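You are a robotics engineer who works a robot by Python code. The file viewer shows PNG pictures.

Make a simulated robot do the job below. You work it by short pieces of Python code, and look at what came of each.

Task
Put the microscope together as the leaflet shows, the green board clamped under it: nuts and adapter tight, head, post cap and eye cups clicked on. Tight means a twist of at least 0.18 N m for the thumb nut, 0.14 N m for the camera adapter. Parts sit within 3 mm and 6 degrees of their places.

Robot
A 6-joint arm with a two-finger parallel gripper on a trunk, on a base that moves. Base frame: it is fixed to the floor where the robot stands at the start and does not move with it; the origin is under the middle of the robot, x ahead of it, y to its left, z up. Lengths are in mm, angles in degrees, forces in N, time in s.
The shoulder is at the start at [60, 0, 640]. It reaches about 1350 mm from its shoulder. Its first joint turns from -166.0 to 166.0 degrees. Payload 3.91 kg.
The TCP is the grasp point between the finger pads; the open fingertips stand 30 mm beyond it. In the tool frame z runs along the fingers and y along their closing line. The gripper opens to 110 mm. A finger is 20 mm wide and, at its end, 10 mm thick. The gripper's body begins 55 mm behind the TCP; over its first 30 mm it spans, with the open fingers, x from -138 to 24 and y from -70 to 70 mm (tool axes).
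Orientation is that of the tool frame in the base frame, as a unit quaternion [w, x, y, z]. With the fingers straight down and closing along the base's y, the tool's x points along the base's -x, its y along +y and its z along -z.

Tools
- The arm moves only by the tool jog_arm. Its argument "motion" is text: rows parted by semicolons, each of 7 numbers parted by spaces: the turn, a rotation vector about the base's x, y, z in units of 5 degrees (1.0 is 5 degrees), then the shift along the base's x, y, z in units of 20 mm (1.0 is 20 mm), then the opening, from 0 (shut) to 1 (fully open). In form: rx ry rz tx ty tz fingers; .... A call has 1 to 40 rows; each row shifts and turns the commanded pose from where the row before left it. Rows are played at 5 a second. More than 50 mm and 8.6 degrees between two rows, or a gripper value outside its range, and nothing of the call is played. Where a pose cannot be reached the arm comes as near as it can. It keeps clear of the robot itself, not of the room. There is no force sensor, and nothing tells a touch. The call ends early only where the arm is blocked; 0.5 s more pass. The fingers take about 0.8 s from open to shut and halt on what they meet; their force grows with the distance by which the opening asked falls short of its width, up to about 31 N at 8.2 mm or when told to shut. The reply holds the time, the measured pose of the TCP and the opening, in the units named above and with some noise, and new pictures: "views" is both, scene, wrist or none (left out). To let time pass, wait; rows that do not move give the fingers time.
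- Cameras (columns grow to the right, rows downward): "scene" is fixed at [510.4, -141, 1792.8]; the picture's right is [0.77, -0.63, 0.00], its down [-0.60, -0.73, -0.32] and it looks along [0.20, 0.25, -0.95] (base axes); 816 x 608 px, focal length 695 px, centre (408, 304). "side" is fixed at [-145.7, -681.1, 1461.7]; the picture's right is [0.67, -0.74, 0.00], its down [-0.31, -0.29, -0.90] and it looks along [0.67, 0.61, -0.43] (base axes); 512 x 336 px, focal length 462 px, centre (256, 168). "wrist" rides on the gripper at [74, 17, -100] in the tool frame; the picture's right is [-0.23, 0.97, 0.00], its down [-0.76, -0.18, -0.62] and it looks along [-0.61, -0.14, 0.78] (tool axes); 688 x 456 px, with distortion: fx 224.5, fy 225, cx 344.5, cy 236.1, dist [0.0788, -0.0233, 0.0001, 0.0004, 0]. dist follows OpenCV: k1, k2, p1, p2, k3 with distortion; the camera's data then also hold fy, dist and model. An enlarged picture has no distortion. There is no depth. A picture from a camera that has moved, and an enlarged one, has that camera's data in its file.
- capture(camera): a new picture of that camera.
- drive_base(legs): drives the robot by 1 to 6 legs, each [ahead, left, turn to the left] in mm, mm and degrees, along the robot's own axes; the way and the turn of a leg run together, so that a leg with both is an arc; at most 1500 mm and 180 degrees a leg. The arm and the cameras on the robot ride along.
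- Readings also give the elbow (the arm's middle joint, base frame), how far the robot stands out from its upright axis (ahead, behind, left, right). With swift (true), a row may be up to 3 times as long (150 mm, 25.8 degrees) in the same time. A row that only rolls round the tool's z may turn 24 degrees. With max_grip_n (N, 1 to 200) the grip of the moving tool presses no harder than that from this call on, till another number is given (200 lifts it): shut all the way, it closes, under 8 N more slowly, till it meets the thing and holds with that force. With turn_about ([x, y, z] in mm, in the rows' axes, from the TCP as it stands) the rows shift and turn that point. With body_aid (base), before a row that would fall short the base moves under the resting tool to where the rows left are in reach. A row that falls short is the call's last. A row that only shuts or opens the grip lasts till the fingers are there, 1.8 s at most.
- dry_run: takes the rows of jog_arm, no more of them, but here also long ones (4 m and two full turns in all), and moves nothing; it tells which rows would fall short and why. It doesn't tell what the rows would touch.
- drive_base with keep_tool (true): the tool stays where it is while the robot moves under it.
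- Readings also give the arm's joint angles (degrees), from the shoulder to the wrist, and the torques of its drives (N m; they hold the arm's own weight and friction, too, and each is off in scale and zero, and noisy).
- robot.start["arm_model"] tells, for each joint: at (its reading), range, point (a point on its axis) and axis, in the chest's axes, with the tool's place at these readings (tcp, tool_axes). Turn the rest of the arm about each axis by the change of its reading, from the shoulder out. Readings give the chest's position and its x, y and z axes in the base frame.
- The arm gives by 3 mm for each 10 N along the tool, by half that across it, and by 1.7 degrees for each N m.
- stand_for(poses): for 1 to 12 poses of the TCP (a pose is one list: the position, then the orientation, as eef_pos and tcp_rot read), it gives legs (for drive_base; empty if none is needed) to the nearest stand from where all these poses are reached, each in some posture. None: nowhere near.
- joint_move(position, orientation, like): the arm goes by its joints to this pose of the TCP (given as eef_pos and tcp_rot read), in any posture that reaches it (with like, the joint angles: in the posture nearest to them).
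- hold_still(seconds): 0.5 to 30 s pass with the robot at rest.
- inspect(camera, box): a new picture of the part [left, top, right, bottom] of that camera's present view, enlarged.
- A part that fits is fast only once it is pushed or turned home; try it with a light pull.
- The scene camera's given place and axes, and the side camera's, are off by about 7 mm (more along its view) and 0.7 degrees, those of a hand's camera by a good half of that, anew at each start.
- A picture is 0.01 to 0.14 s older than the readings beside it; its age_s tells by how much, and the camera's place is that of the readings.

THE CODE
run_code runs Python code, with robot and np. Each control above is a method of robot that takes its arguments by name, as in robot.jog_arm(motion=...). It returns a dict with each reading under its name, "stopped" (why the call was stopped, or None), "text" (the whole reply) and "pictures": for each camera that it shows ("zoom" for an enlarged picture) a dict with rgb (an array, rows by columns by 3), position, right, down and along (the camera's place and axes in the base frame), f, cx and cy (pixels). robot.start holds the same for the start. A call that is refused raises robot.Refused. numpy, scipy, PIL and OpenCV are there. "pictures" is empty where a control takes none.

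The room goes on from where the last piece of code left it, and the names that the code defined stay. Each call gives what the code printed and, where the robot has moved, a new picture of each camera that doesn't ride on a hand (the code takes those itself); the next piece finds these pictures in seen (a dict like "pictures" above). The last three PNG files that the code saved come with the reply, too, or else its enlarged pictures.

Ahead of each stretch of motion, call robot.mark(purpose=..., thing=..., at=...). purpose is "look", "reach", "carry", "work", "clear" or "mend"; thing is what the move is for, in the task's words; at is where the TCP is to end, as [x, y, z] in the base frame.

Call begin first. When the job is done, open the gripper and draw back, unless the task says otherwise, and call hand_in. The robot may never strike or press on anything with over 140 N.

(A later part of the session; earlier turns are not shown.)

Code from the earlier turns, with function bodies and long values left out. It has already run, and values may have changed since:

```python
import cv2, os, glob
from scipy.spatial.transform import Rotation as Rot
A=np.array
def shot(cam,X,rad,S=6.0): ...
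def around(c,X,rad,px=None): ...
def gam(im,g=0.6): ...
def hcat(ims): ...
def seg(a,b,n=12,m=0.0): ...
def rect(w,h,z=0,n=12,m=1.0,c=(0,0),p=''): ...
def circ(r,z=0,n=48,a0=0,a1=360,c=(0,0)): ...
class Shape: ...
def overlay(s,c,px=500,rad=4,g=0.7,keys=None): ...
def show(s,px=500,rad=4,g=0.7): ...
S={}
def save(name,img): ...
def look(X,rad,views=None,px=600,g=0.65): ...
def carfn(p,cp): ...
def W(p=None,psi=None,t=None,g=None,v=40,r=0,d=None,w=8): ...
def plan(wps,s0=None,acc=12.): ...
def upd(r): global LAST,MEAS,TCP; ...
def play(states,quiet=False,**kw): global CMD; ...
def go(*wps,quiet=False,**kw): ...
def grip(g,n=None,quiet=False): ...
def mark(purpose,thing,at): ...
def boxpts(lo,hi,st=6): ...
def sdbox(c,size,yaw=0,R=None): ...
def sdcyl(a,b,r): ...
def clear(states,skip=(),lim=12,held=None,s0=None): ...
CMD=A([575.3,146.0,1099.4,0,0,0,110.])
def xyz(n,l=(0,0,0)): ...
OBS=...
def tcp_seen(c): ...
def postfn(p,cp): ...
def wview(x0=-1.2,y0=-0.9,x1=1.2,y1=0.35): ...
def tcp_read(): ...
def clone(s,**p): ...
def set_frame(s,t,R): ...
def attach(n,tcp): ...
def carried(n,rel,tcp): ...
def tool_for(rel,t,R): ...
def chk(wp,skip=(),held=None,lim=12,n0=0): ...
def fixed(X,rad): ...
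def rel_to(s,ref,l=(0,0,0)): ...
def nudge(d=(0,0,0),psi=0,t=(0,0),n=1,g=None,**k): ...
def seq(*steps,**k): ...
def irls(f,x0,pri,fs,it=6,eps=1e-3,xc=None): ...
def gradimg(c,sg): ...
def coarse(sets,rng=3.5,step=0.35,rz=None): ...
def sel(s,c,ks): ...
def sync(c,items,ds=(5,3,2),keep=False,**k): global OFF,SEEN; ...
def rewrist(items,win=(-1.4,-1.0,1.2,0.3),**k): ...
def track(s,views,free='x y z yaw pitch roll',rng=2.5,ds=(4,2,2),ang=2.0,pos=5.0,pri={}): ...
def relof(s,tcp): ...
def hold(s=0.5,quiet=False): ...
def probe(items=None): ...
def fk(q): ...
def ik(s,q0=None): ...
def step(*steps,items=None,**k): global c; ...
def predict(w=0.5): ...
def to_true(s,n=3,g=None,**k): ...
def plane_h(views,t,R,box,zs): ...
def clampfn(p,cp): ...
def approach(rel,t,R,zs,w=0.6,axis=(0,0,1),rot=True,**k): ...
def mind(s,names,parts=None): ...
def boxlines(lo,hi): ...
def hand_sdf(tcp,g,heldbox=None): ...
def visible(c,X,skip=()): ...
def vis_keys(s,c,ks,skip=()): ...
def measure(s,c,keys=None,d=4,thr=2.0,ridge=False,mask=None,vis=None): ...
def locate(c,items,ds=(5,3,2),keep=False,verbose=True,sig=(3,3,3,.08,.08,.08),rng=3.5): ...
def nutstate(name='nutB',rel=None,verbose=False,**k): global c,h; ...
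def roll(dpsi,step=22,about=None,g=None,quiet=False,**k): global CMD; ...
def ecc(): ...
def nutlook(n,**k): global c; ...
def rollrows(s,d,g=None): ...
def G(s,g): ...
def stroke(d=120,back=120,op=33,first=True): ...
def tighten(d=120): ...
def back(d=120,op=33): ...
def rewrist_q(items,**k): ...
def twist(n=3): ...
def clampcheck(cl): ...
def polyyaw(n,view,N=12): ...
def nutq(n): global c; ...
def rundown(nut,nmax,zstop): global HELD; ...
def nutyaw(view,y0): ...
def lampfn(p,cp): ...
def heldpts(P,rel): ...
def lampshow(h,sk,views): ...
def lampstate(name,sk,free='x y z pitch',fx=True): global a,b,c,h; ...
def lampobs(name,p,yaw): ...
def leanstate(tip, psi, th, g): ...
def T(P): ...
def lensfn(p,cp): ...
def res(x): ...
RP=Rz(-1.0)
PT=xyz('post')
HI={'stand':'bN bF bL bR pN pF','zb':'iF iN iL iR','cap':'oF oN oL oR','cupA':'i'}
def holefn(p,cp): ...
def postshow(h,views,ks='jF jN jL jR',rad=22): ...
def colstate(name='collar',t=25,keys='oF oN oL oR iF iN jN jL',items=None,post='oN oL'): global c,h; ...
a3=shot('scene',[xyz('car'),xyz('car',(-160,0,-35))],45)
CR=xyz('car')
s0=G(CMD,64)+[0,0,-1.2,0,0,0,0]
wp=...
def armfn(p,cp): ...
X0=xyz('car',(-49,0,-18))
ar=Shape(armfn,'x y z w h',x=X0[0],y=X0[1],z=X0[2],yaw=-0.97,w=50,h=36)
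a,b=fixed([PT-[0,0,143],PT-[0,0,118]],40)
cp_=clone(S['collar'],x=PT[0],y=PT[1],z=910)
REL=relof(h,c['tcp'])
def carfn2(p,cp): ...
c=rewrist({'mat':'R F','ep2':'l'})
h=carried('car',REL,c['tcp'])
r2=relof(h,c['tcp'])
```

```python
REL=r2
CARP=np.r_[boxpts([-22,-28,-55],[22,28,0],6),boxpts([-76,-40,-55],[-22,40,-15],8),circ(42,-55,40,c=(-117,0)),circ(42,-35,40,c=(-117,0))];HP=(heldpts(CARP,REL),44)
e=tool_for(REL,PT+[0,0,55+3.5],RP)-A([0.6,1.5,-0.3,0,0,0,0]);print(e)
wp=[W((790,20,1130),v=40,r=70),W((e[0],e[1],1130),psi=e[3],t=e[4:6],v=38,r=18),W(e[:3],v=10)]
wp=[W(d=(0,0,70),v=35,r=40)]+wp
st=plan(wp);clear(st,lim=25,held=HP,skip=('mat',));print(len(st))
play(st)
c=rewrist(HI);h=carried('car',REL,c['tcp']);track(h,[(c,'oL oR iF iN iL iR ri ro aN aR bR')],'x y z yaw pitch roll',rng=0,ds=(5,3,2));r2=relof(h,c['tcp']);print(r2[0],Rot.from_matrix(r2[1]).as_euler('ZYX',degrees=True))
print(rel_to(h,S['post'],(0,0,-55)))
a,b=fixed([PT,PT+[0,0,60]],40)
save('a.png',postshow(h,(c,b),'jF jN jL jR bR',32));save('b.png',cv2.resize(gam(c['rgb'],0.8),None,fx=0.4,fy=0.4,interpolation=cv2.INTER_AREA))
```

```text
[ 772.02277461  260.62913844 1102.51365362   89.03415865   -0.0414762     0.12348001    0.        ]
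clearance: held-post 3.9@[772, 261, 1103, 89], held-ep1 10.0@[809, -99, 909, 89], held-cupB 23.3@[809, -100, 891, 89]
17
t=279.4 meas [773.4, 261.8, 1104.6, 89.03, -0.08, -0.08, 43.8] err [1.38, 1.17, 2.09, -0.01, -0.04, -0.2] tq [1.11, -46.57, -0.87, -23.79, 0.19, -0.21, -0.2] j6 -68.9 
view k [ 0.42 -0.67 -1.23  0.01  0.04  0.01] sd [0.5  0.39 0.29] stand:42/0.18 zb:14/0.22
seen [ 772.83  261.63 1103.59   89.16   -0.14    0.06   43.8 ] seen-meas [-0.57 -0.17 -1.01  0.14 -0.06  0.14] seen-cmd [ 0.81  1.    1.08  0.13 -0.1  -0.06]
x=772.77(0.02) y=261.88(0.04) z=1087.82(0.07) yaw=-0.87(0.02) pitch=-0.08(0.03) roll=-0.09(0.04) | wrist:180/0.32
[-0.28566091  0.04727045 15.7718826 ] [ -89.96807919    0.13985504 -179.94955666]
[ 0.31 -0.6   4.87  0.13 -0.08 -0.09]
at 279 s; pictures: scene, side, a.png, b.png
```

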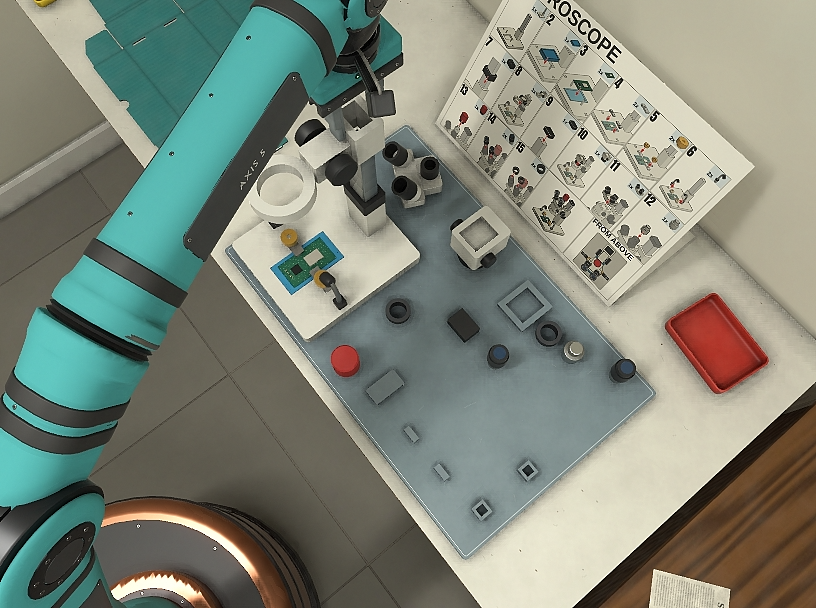

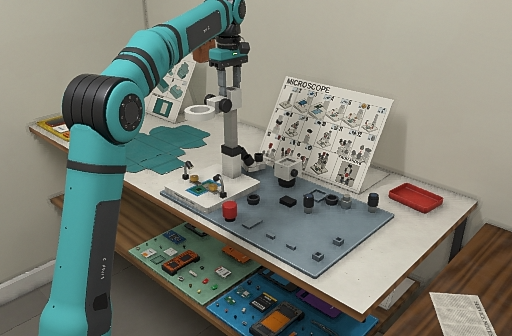

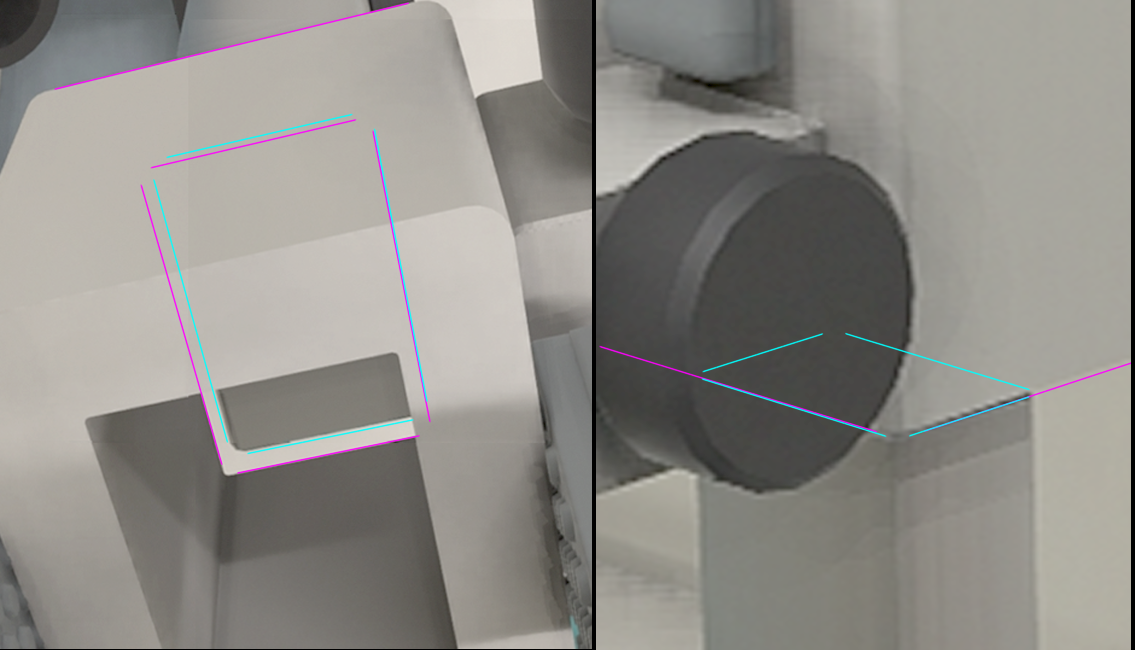

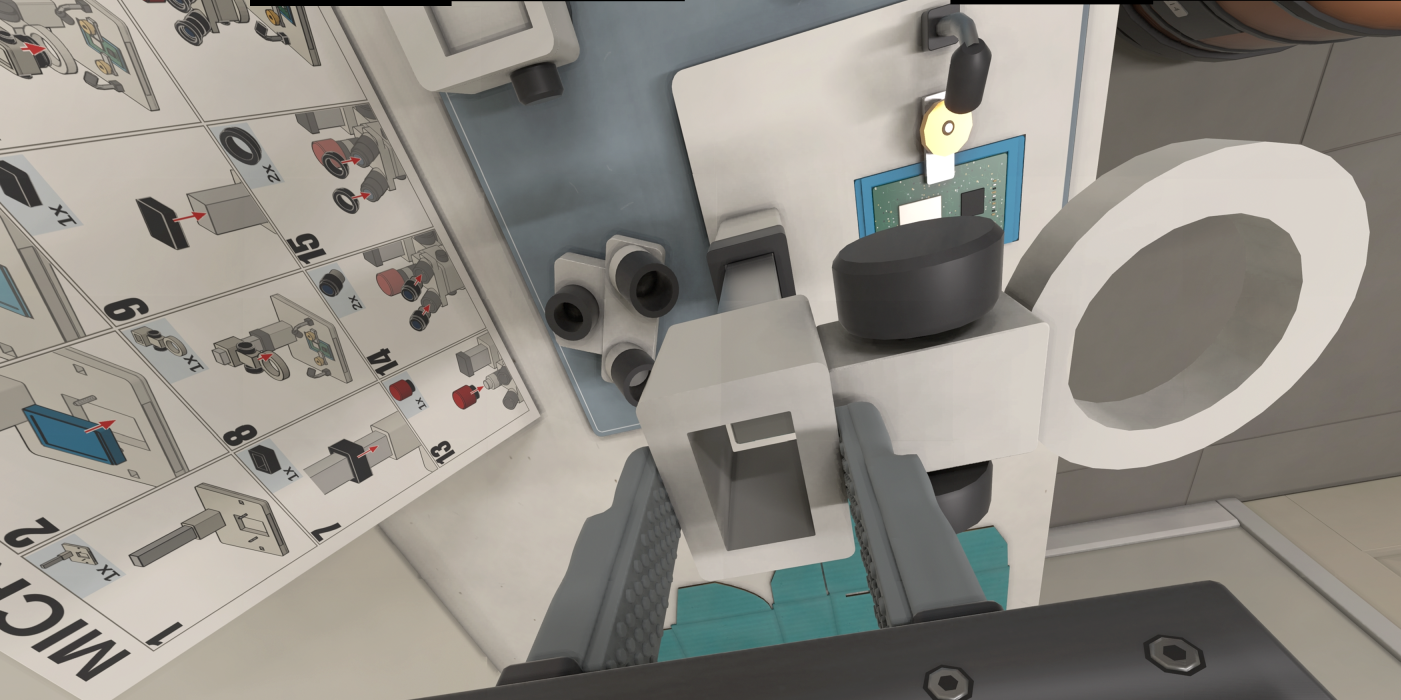

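```python
REL=r2
def ptop(p,cp):
    d=postfn(p,cp);d['l2']=seg([-6,18,0],[9,18,0],10);d['f2']=seg([12,12,0],[12,16,0],6);return d
S['post'].fn=ptop
HI2={'stand':'bN bF bL bR pN pF pR','zb':'iF iN iL iR','collarP':'oR oF oN bR'}
S['collarP'].own=('collarP','postblock')
seq((-0.1,0.5,-3.4,-0.1))
colstate('car',55,items=HI2,post='l2 f2');save('a.png',postshow(h,(c,),'jF jN jL jR bR',26))
```

```text
t=280.0 meas [773.6, 262.0, 1100.4, 89.03, -0.08, -0.08, 43.8] err [1.67, 0.87, 1.29, 0.09, -0.04, -0.2] tq [0.47, -47.48, -0.91, -23.54, 0.42, -0.06, -0.17] j6 -68.9 
view k [-0.19  1.07  0.43  0.12 -0.03 -0.13] sd [0.42 0.22 0.29] stand:52/0.23 zb:14/0.32 collarP:20/0.30
seen [ 773.58  262.01 1099.99   89.12   -0.36    0.06   43.8 ] seen-meas [-0.02  0.01 -0.41  0.09 -0.28  0.14] seen-cmd [ 1.64  0.88  0.88  0.18 -0.32 -0.07]
x=772.33(0.08) y=262.88(0.08) | wrist:14/0.11
   hole rel post (direct) [ 1.29 -0.96  1.27  0.09 -0.09 -0.31]
   hole rel post [ 1.06 -0.49  1.27  0.09 -0.09 -0.31]
at 280 s; pictures: scene, side, a.png
```

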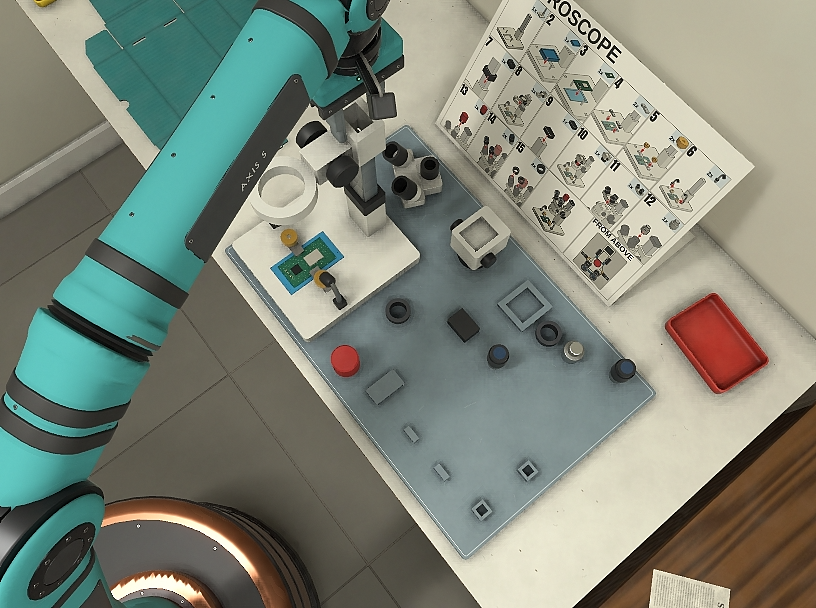

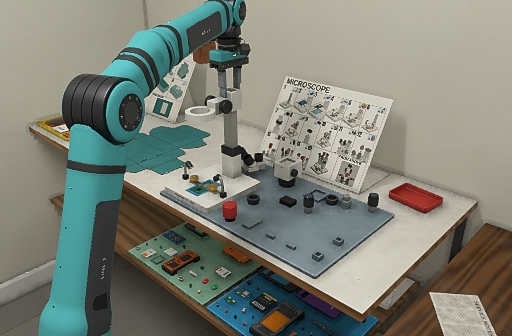

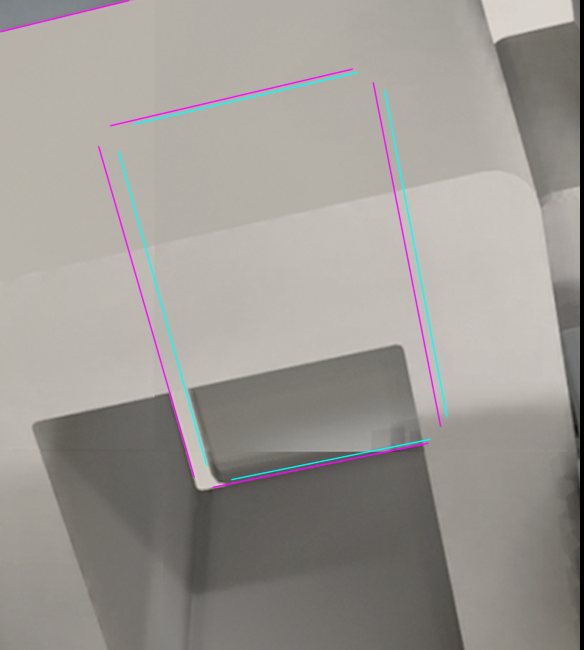

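```python
seq((-0.9,0.8,-0.3))
colstate('car',55,items=HI2,post='l2 f2');save('a.png',postshow(h,(c,),'jF jN jL jR bR',26))
```

```text
t=280.6 meas [772.4, 262.7, 1099.9, 89.03, -0.16, 0.0, 43.8] err [1.35, 0.75, 1.09, 0.09, -0.12, -0.12] tq [0.1, -47.59, -0.31, -22.41, 0.36, -0.25, 0.03] j6 -68.8 
view k [ 1.26  1.07 -1.06  0.18 -0.   -0.13] sd [0.42 0.22 0.29] stand:54/0.18 zb:12/0.17 collarP:20/0.34
seen [ 772.08  263.34 1100.43   89.17   -0.27   -0.06   43.8 ] seen-meas [-0.32  0.64  0.53  0.14 -0.11 -0.07] seen-cmd [ 1.04  1.4   1.61  0.24 -0.23 -0.19]
x=772.79(0.08) y=262.84(0.07) | wrist:16/0.19
   hole rel post (direct) [-0.55  0.49  1.7   0.14 -0.21 -0.22]
   hole rel post [-0.31  0.94  1.7   0.14 -0.21 -0.22]
at 281 s; pictures: scene, side, a.png
```

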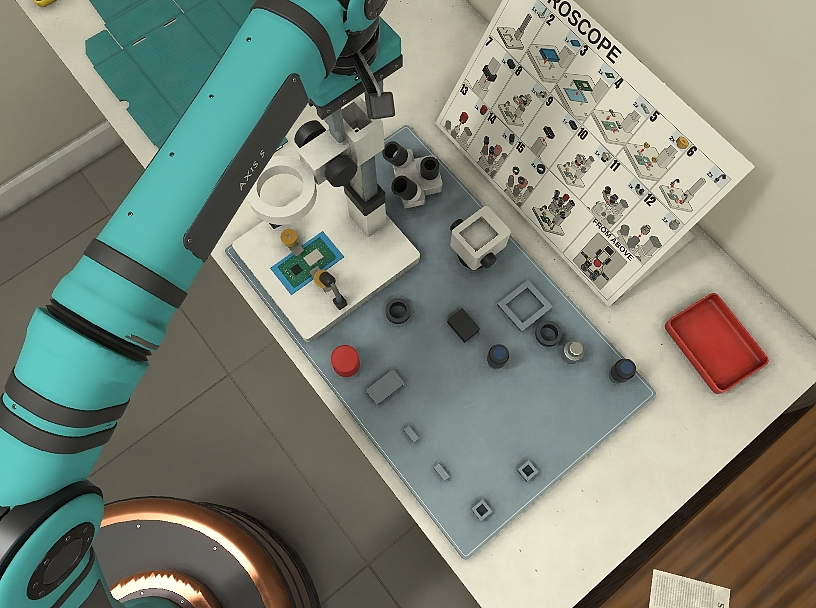

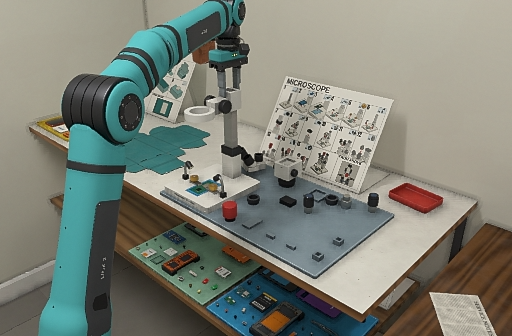

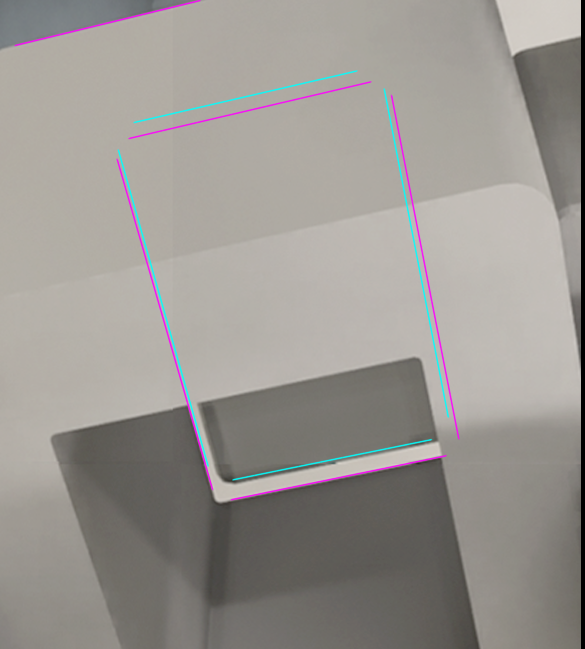

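```python
seq((-0.25,-0.15,-2.2),(0,0,-2.4))
colstate('car',55,items=HI2,post=None);save('a.png',postshow(h,(c,),'jF jN jL jR bR',26))
```

```text
t=281.3 meas [770.9, 262.6, 1096.8, 89.11, -0.08, -0.24, 43.8] err [0.11, 0.8, 2.59, 0.18, -0.04, -0.37] tq [0.44, -45.33, -0.43, -22.69, 0.18, 0.36, 0.02] j6 -68.7 
view k [ 1.09  0.99 -0.14  0.15 -0.   -0.13] sd [0.41 0.22 0.28] stand:52/0.23 zb:13/0.26 collarP:20/0.28
seen [ 770.71  263.01 1097.2    89.12   -0.25   -0.16   43.8 ] seen-meas [-0.19  0.41  0.4   0.01 -0.17  0.08] seen-cmd [-0.08  1.21  2.99  0.18 -0.21 -0.29]
   hole rel post [-1.55  0.6  -1.52  0.09 -0.31 -0.2 ]
at 281 s; pictures: scene, side, a.png
```

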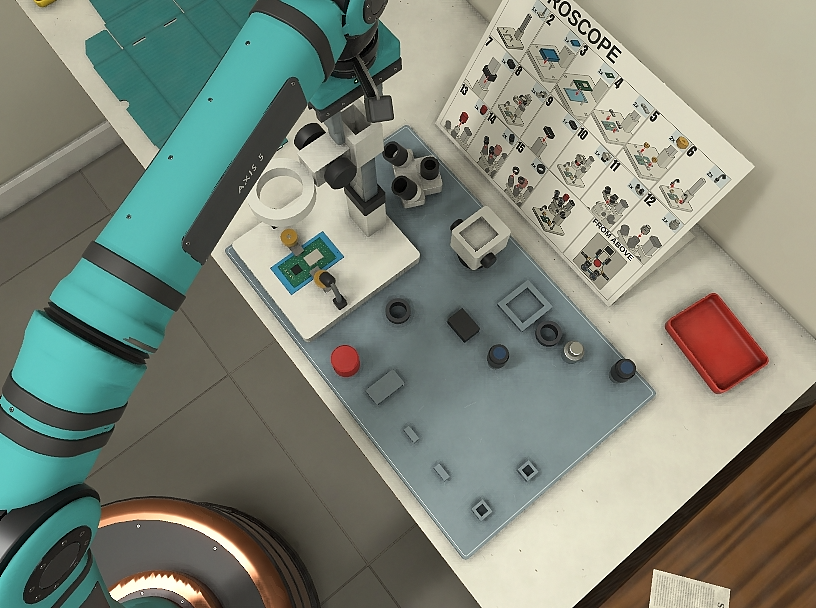

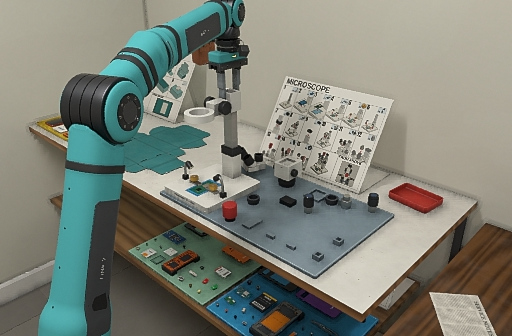

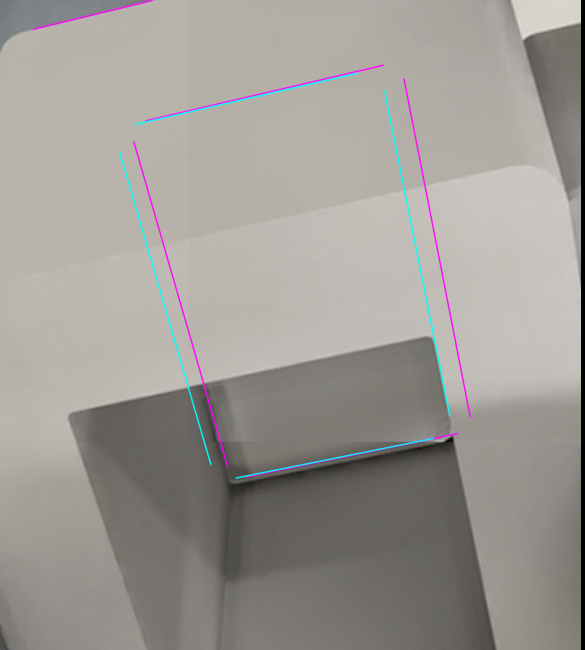

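```python
seq((1.0,-0.1,1.0),(0,0,-1.2))
colstate('car',55,items=HI2,post=None);save('a.png',hcat([postshow(h,(c,),'jF jN jL jR bR',26),gam(around(c,PT+[0,18,0],18,650)['rgb'],0.8)]))
```

```text
t=282.0 meas [772.3, 263.8, 1094.9, 89.11, -0.08, -0.08, 43.8] err [0.51, 2.12, 0.89, 0.18, -0.04, -0.2] tq [0.55, -46.51, -0.81, -22.74, 0.2, -0.14, -0.07] j6 -68.8 
view k [ 1.36  0.99 -0.12  0.12 -0.02 -0.08] sd [0.41 0.21 0.28] stand:51/0.16 zb:12/0.23 collarP:20/0.19
seen [ 771.62  263.42 1096.28   89.17   -0.3    -0.01   43.8 ] seen-meas [-0.68 -0.38  1.38  0.06 -0.22  0.07] seen-cmd [-0.17  1.73  2.26  0.24 -0.26 -0.13]
   hole rel post [-0.84  0.97 -2.44  0.14 -0.16 -0.25]
at 282 s; pictures: scene, side, a.png
```

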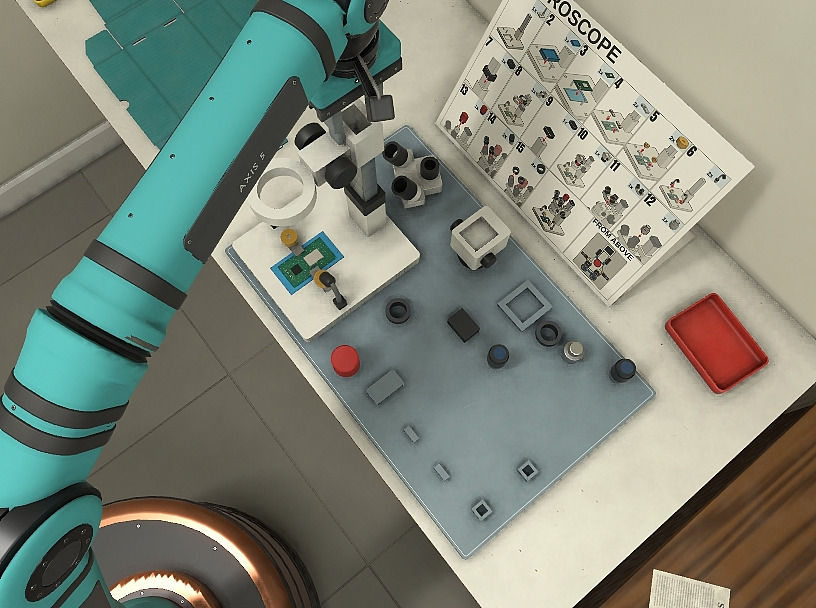

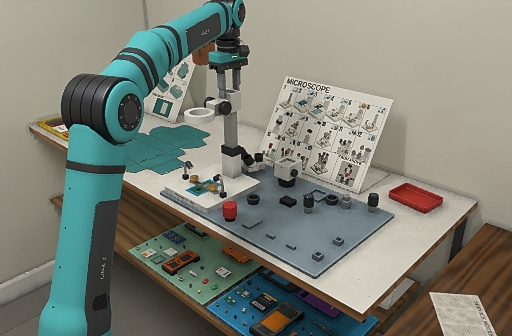

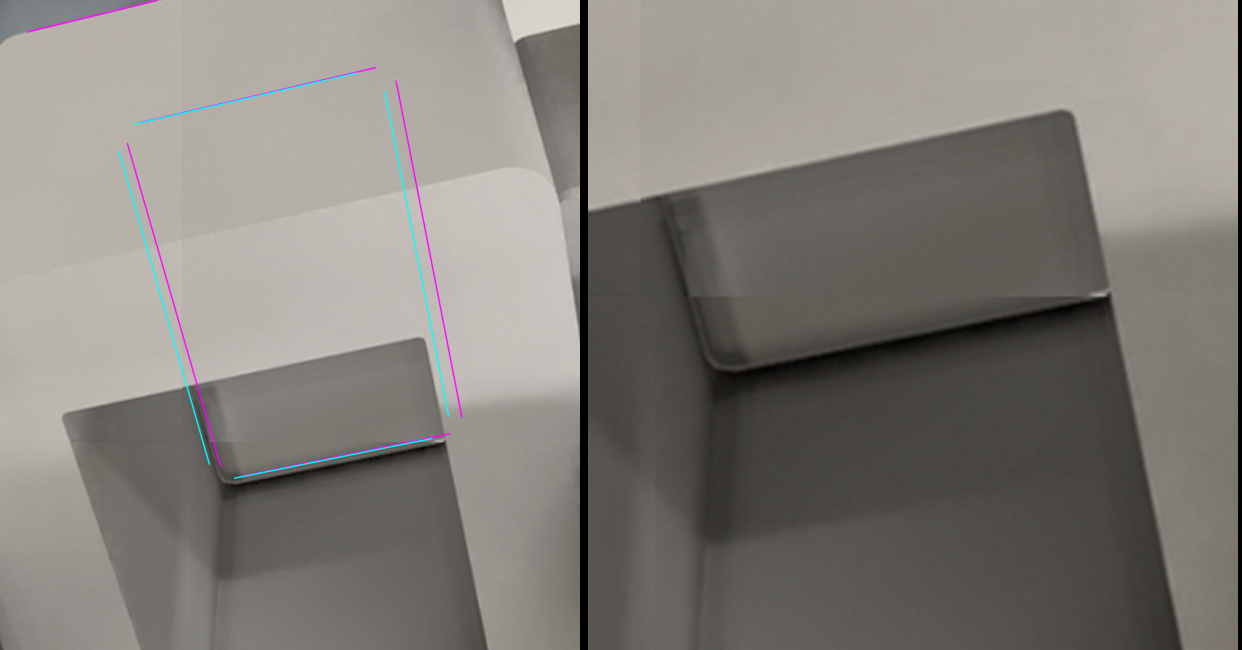

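```python
go(W(d=(0,0,-20),v=7))
colstate('car',55,items=HI2,post=None);track(h,[(c,'oL oR iL iR ri ro aN aR bR')],'x y z yaw pitch roll',rng=0,ds=(5,3,2));print(relof(h,c['tcp'])[0]);save('a.png',postshow(h,(c,),'iF iN iL iR bR',30))
```

```text
t=283.0 meas [770.9, 262.0, 1075.1, 89.03, -0.08, -0.4, 43.8] err [-0.89, 0.32, 1.09, 0.09, -0.04, -0.53] tq [0.15, -47.76, -0.1, -22.4, 0.63, 0.94, -0.17] j6 -68.6 
view k [ 0.79  0.51 -0.76  0.1  -0.05 -0.02] sd [0.42 0.28 0.28] stand:48/0.14 zb:8/0.20 collarP:10/0.77
seen [ 771.55  262.25 1075.1    89.05   -0.15   -0.42   43.8 ] seen-meas [ 0.65  0.25 -0.    0.02 -0.07 -0.01] seen-cmd [-0.25  0.56  1.08  0.12 -0.11 -0.54]
   hole rel post [ -0.4   -0.01 -23.62   0.02  -0.56  -0.09]
x=771.55(0.04) y=262.51(0.04) z=1059.28(0.08) yaw=-0.98(0.02) pitch=-0.59(0.03) roll=-0.08(0.04) | wrist:157/0.26
[-0.29951356  0.11135863 15.81376915]
at 283 s; pictures: scene, side, a.png
```

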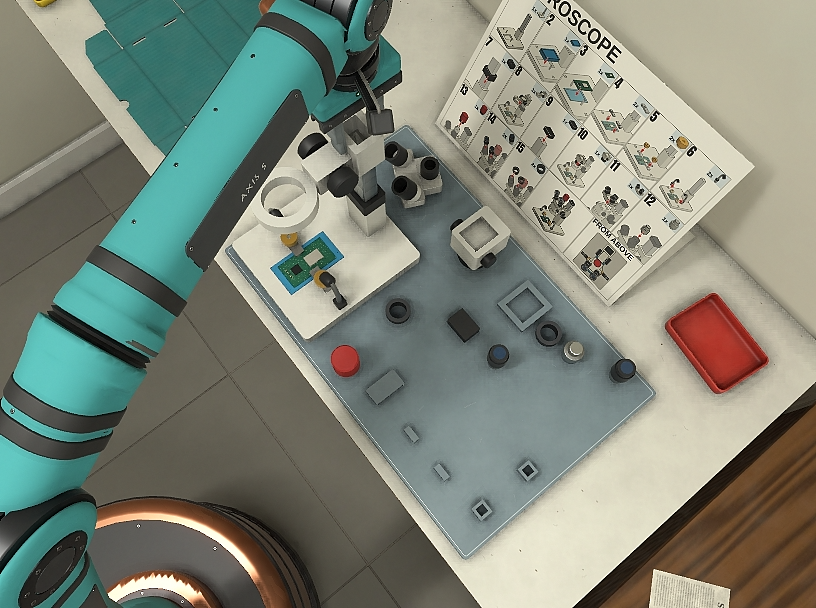

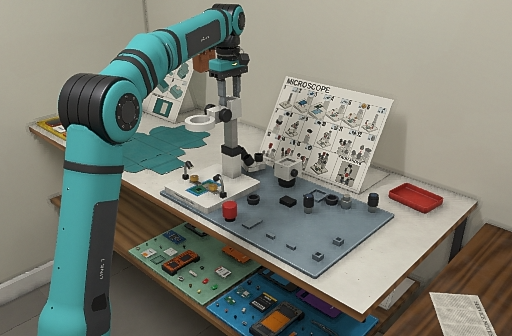

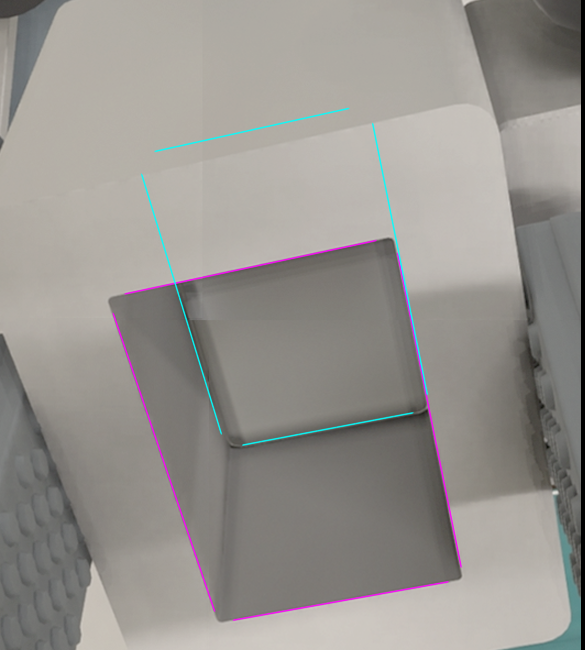

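```python
go(W(d=(0.5,0.1,-15),t=CMD[4:6]+[0,0.1],v=10),W(d=(0,0.1,-73),v=14),W(d=(0,0,-8.6),v=5))
HI3={'stand':'bN bF bL bR pN pF pR rF rN rL rR','zb':'iF iN iL iR'}
c=rewrist(HI3);h=carried('car',REL,c['tcp']);track(h,[(c,'oR iR ri ro aN aR bR')],'x y z yaw pitch roll',rng=0,ds=(5,3,2));print(relof(h,c['tcp'])[0],rel_to(h,S['collarP'],(0,0,-55)))
a,b=fixed([PT-[0,0,120],PT+[0,0,10]],40);save('a.png',look([PT-[0,0,120],PT+[0,0,10]],40,[a,b],800))
```

```text
t=285.2 meas [772.8, 261.7, 977.8, 89.03, -0.08, 0.41, 43.8] err [0.51, -0.18, 0.39, 0.09, -0.04, 0.18] tq [3.04, -46.18, -0.92, -23.49, -0.15, 0.01, -0.18] j6 -68.8 
view k [ 0.72  0.2  -0.11 -0.03  0.01 -0.01] sd [0.38 0.29 0.22] stand:29/0.16 zb:2/0.23
seen [773.24 262.03 978.64  89.06  -0.07   0.38  43.8 ] seen-meas [ 0.44  0.33  0.84  0.04  0.01 -0.02] seen-cmd [ 0.95  0.15  1.23  0.13 -0.03  0.16]
x=773.02(0.04) y=262.33(0.06) z=962.81(0.16) yaw=-0.98(0.02) pitch=0.21(0.05) roll=-0.02(0.04) | wrist:134/0.32
[-0.31045248  0.12070321 15.83582737] [ 0.34 -0.57 -0.29 -0.08  0.21 -0.02]
at 285 s; pictures: scene, side, a.png
```

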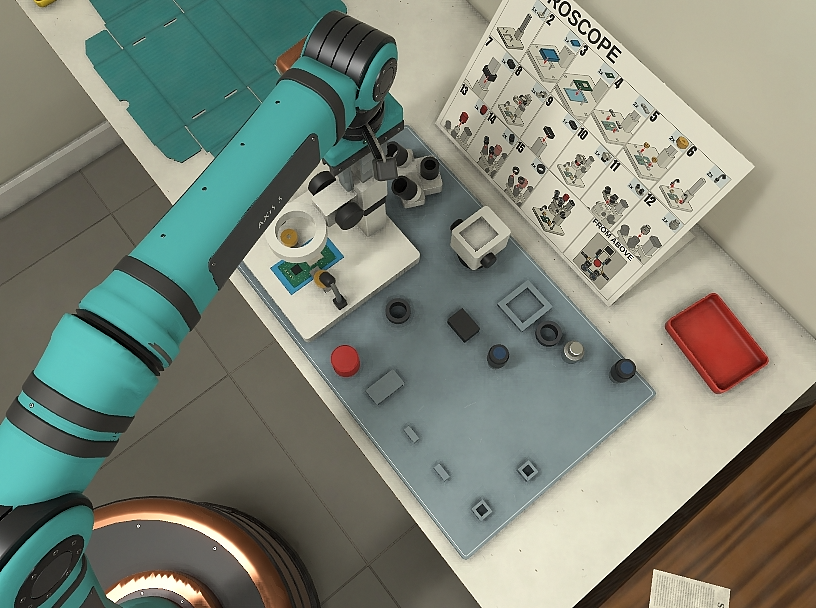

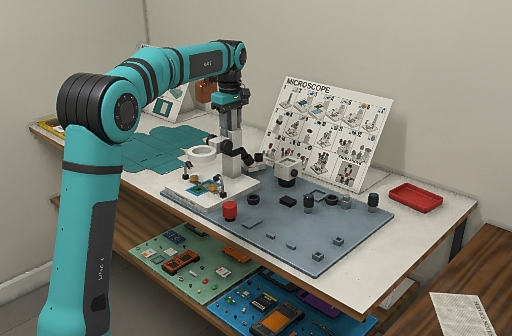

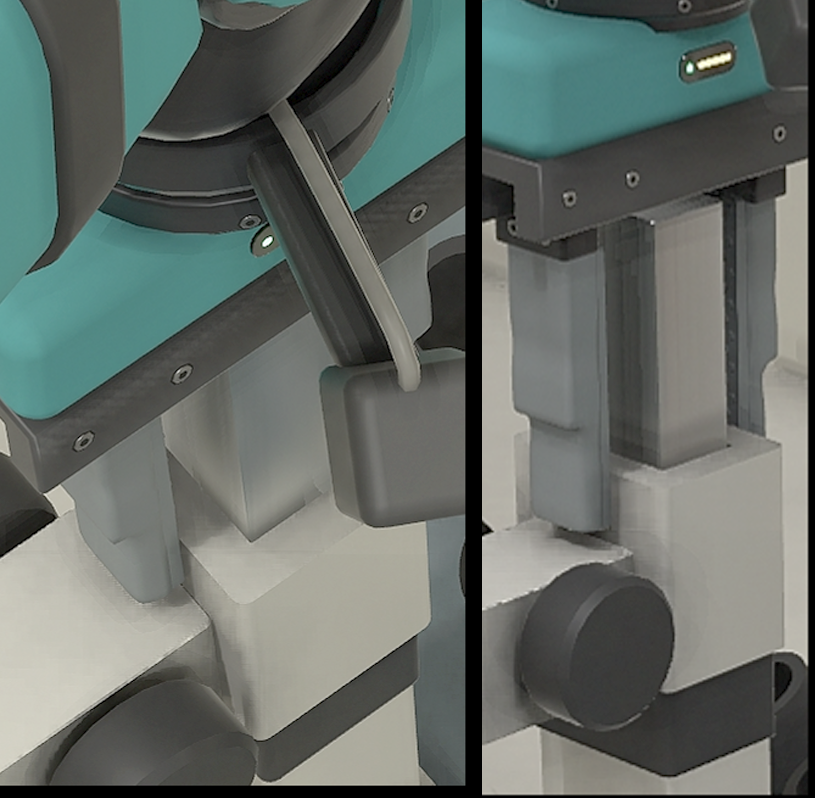

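```python
S['carP']=clone(h);S['carP'].own=('carP',)
def carobs(s,n='carP'):
    t,R=s.frame();y=s.p['yaw']
    OBS[n+'.s']=sdbox(t+R@A([0,0,-27.5]),[44,56,55],y);OBS[n+'.a']=sdbox(t+R@A([-49,0,-37]),[54,36,36],y)
    OBS[n+'.k']=sdcyl(t+R@A([-49,-40,-36]),t+R@A([-49,40,-36]),20);OBS[n+'.r']=sdcyl(t+R@A([-117,0,-55]),t+R@A([-117,0,-35]),42)
carobs(S['carP']);HELD=None
s=clone(S['cap']);a3=shot('scene',[xyz('cap')],45);track(s,[(a3,'oF oN oL oR')],'x y yaw');CP=xyz('cap')
s0=G(CMD,58)+[0,0,0.6,0,0,0,0]
wp=[W(d=(0,0,55),t=(0,0),v=25,r=20),W((773,120,1030),v=40,r=50),W((CP[0]-0.3,CP[1],930),psi=89,g=42,r=40,v=40),W((CP[0]-0.3,CP[1],842),v=18)]
st=plan(wp,s0);clear(st,lim=25,s0=s0);print(len(st))
```

```text
x=777.09(0.08) y=38.47(0.06) yaw=-1.10(0.34) | scene:38/0.15
clearance: fing-carP.s 6.3@[772, 262, 983, 89], fing-carP.k 7.5@[772, 262, 983, 89], fing-carP.a 8.9@[772, 262, 983, 89], body-post 9.8@[772, 262, 983, 89], box-post 11.2@[772, 262, 983, 89], fing-cap 11.9@[776, 38, 842, 89], fing-post 16.4@[772, 262, 983, 89], copper-post 20.3@[774, 91, 995, 89], fing-mat 24.1@[776, 38, 842, 89]
14
at 285 s; pictures: 4025_zoom.png
```

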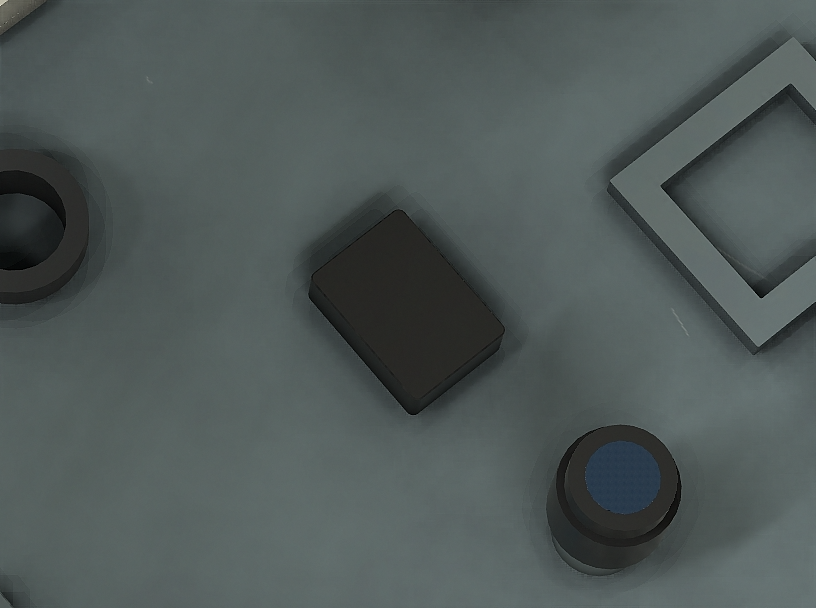

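```python
wp[1]=W((773,85,1035),v=40,r=45)
st=plan(wp,s0);clear(st,lim=30,s0=s0,skip=('carP',))
mark('clear','focus carrier',CMD[:3]+[0,0,55]);play([s0],quiet=True)
mark('reach','post cap',[CP[0],CP[1],822]);go(*wp)
c=rewrist({'cap':'oF oN oL oR','ep1':'l','cupB':'i','cupA':'i','stand':'bR'})
save('a.png',cv2.resize(gam(c['rgb'],0.7),None,fx=0.4,fy=0.4,interpolation=cv2.INTER_AREA));save('b.png',overlay(S['cap'],c,700,10,0.5,keys='oF oN oL oR bR'))
a,b=fixed([PT+[-170,0,-130],PT+[20,0,10]],45);SC4,SD4=a,b
track(S['carP'],[(a,'oF oL oR ri ro aN aR aL'),(b,'ri oR oN bR')],'x y z yaw pitch roll',rng=1.5);print(rel_to(S['carP'],S['stand'],(-117,0,-35)));save('c.png',show(S['carP'],750,8,0.9))
```

```text
clearance: body-post 9.6@[772, 262, 983, 89], box-post 11.0@[772, 262, 983, 89], fing-cap 11.9@[776, 38, 842, 89], fing-post 16.4@[772, 262, 983, 89], fing-mat 24.1@[776, 38, 842, 89]
t=290.2 meas [776.6, 39.6, 841.0, 89.03, -0.16, 0.0, 42.0] err [0.15, 1.17, -1.0, 0.03, -0.16, 0.0] tq [0.15, -40.42, -0.11, -20.56, 0.17, -0.28, -0.11] j6 -85.7 
view k [ 0.56 -0.42 -0.76  0.05  0.02 -0.01] sd [0.05 0.08 0.03] cap:32/0.15 ep1:29/0.86 cupB:34/0.33 cupA:13/0.21
seen [775.26  39.87 842.48  88.98  -0.14   0.05  42.  ] seen-meas [-1.34  0.27  1.48 -0.05  0.02  0.05] seen-cmd [-1.2   1.45  0.48 -0.02 -0.14  0.05]
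x=771.96(0.06) y=262.55(0.10) z=963.09(0.15) yaw=-1.05(0.07) pitch=-0.58(0.10) roll=-0.09(0.10) | scene:159/0.17 side:78/0.08
[ -0.37   0.06 118.9   -0.04  -0.58  -0.09]
at 290 s; pictures: scene, side, a.png, b.png, c.png
```

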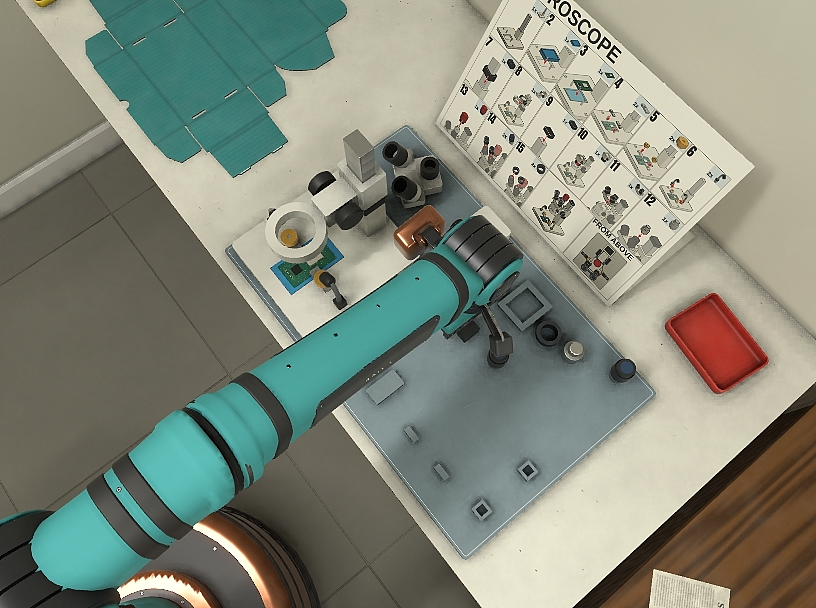

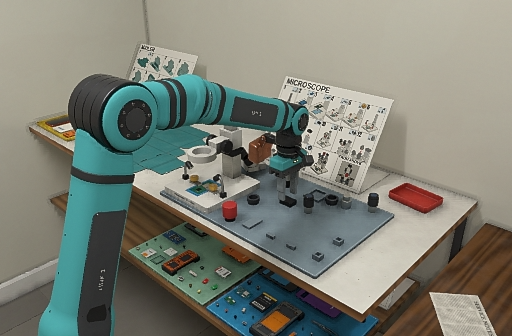

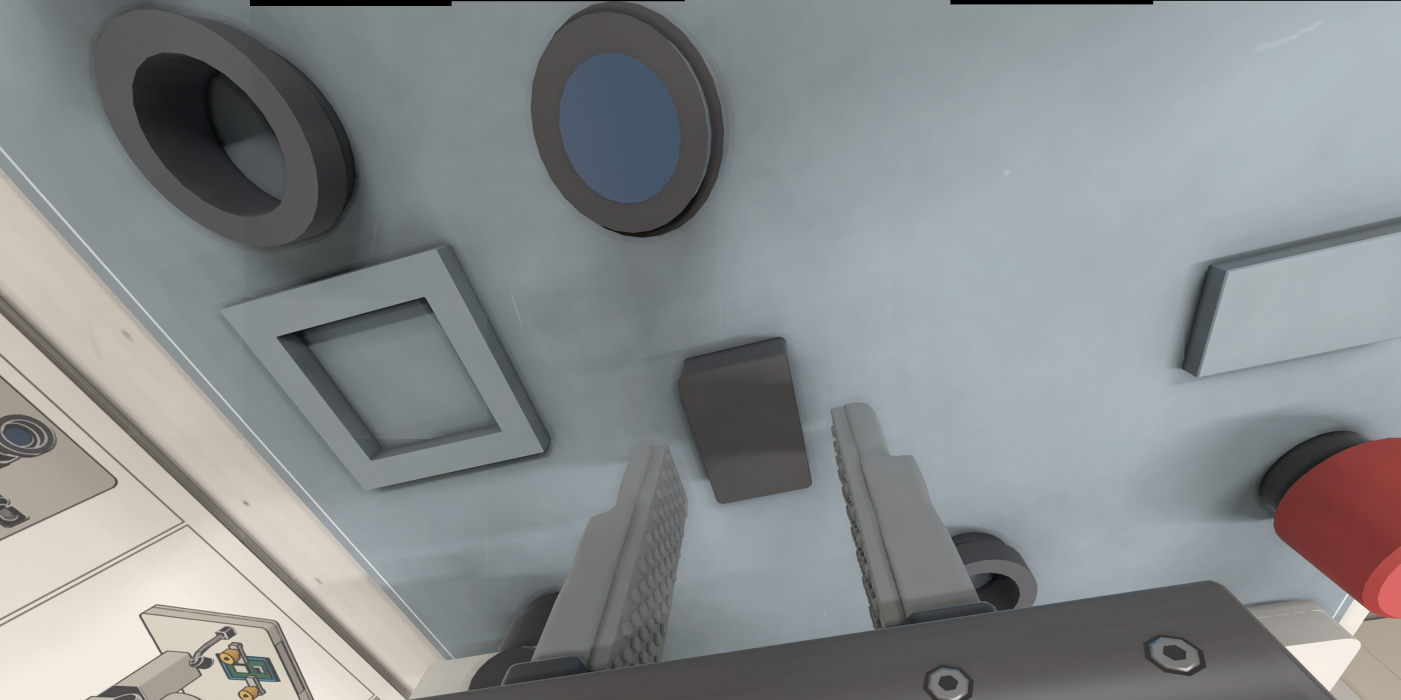

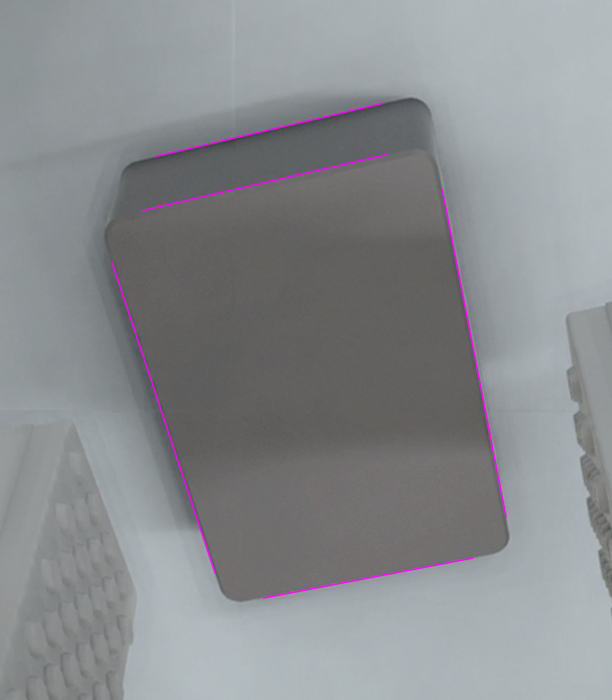

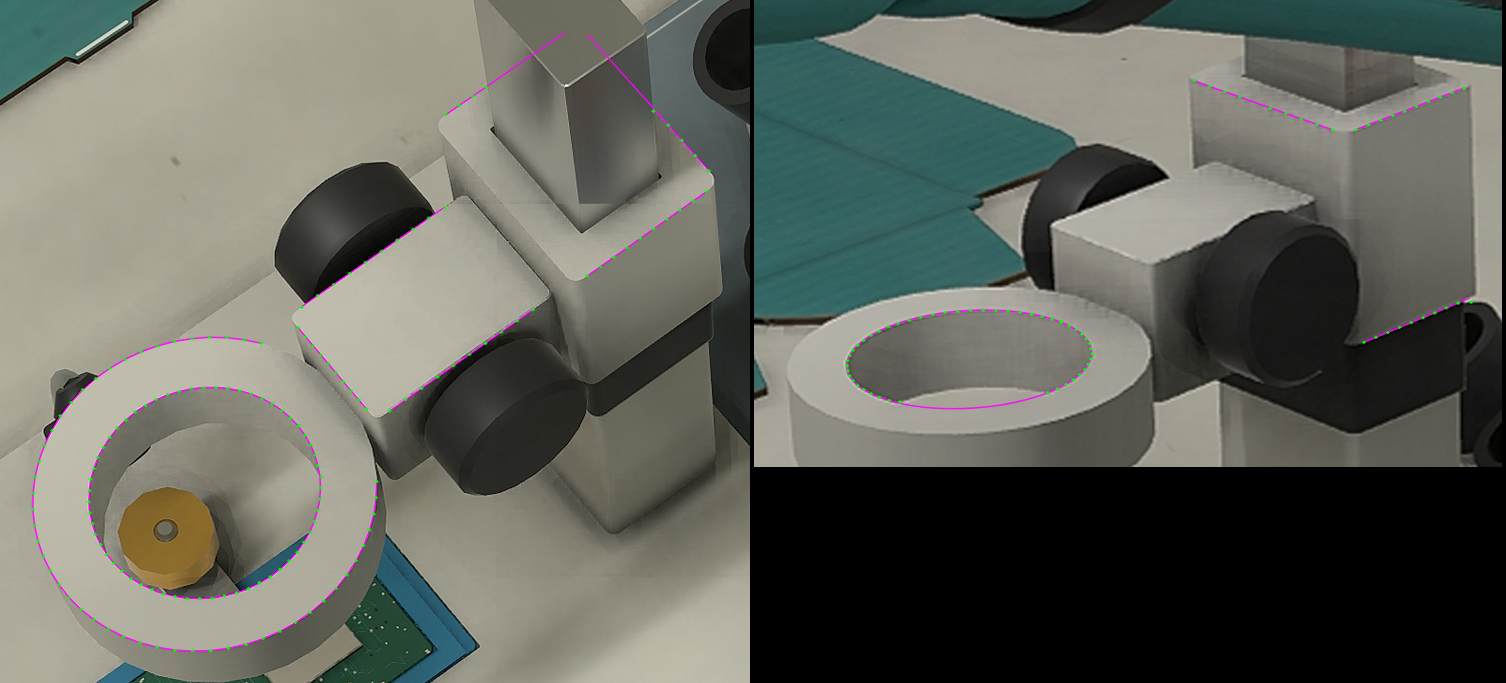

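```python
carobs(S['carP']);WCAP=c
go(W((CP[0]+0.4,CP[1]-0.7,821.6-0.5),psi=88.95,g=39,v=12));grip(0)
c=rewrist({'ep1':'l','cupB':'i','cupA':'i'});h=clone(S['cap']);h.p['x']=c['tcp'][0][0];track(h,[(c,'oL bR oF oN')],'x y yaw',rng=0);REL=relof(h,c['tcp']);print(REL[0],Rot.from_matrix(REL[1]).as_euler('ZYX',degrees=True))
save('b.png',overlay(h,c,700,10,0.5))
OBS.pop('cap');HP=(heldpts(boxpts([-15,-21,-13.5],[15,21,0],5),REL),30)
e=tool_for(REL,PT+[0,0,13.5+3],RP)-A([0.6,1.0,0.7,0,0,0,0]);print(e)
wp=[W(d=(0,0,50),v=25,r=20),W((775,55,1040),v=40,r=40),W((e[0],e[1]-60,1095),v=40,r=40),W((e[0],e[1],1092),psi=e[3],t=e[4:6],v=30,r=14),W(e[:3],v=10)]
st=plan(wp);clear(st,lim=30,held=HP,skip=('mat',));print(len(st))
```

```text
t=291.2 meas [775.7, 39.1, 821.3, 89.03, -0.16, 0.0, 39.0] err [-1.45, 1.37, 0.2, 0.08, -0.16, 0.0] tq [1.51, -40.8, -0.52, -19.95, 0.4, -0.35, -0.11] j6 -85.8 
t=291.7 meas [775.4, 38.3, 820.8, 89.03, -0.16, 0.16, 29.1] err [-1.75, 0.57, -0.3, 0.08, -0.16, 0.16] tq [0.6, -40.8, -0.37, -20.13, 0.19, -0.39, -0.01] j6 -85.8 
view k [-0.31 -0.09 -1.44 -0.01  0.04  0.05] sd [0.04 0.1  0.1 ] ep1:29/0.54 cupB:35/0.41
seen [776.14  38.77 822.36  89.    -0.22   0.22  29.1 ] seen-meas [ 0.74  0.47  1.56 -0.03 -0.06  0.06] seen-cmd [-1.02  1.05  1.26  0.05 -0.22  0.22]
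x=776.17(0.04) y=38.74(0.04) yaw=-1.33(0.15) | wrist:37/0.75
[-0.04782944 -0.11719712 20.79885497] [ -89.67247111    0.21935137 -179.77116673]
[ 771.91331432  261.43521677 1064.54917799   89.32709085   -0.22496908    0.22331222    0.        ]
clearance: held-post 2.4@[772, 261, 1065, 89], fing-post 6.9@[772, 261, 1065, 89], copper-zb 23.0@[777, 38, 826, 89]
15
at 292 s; pictures: scene, side, b.png
```

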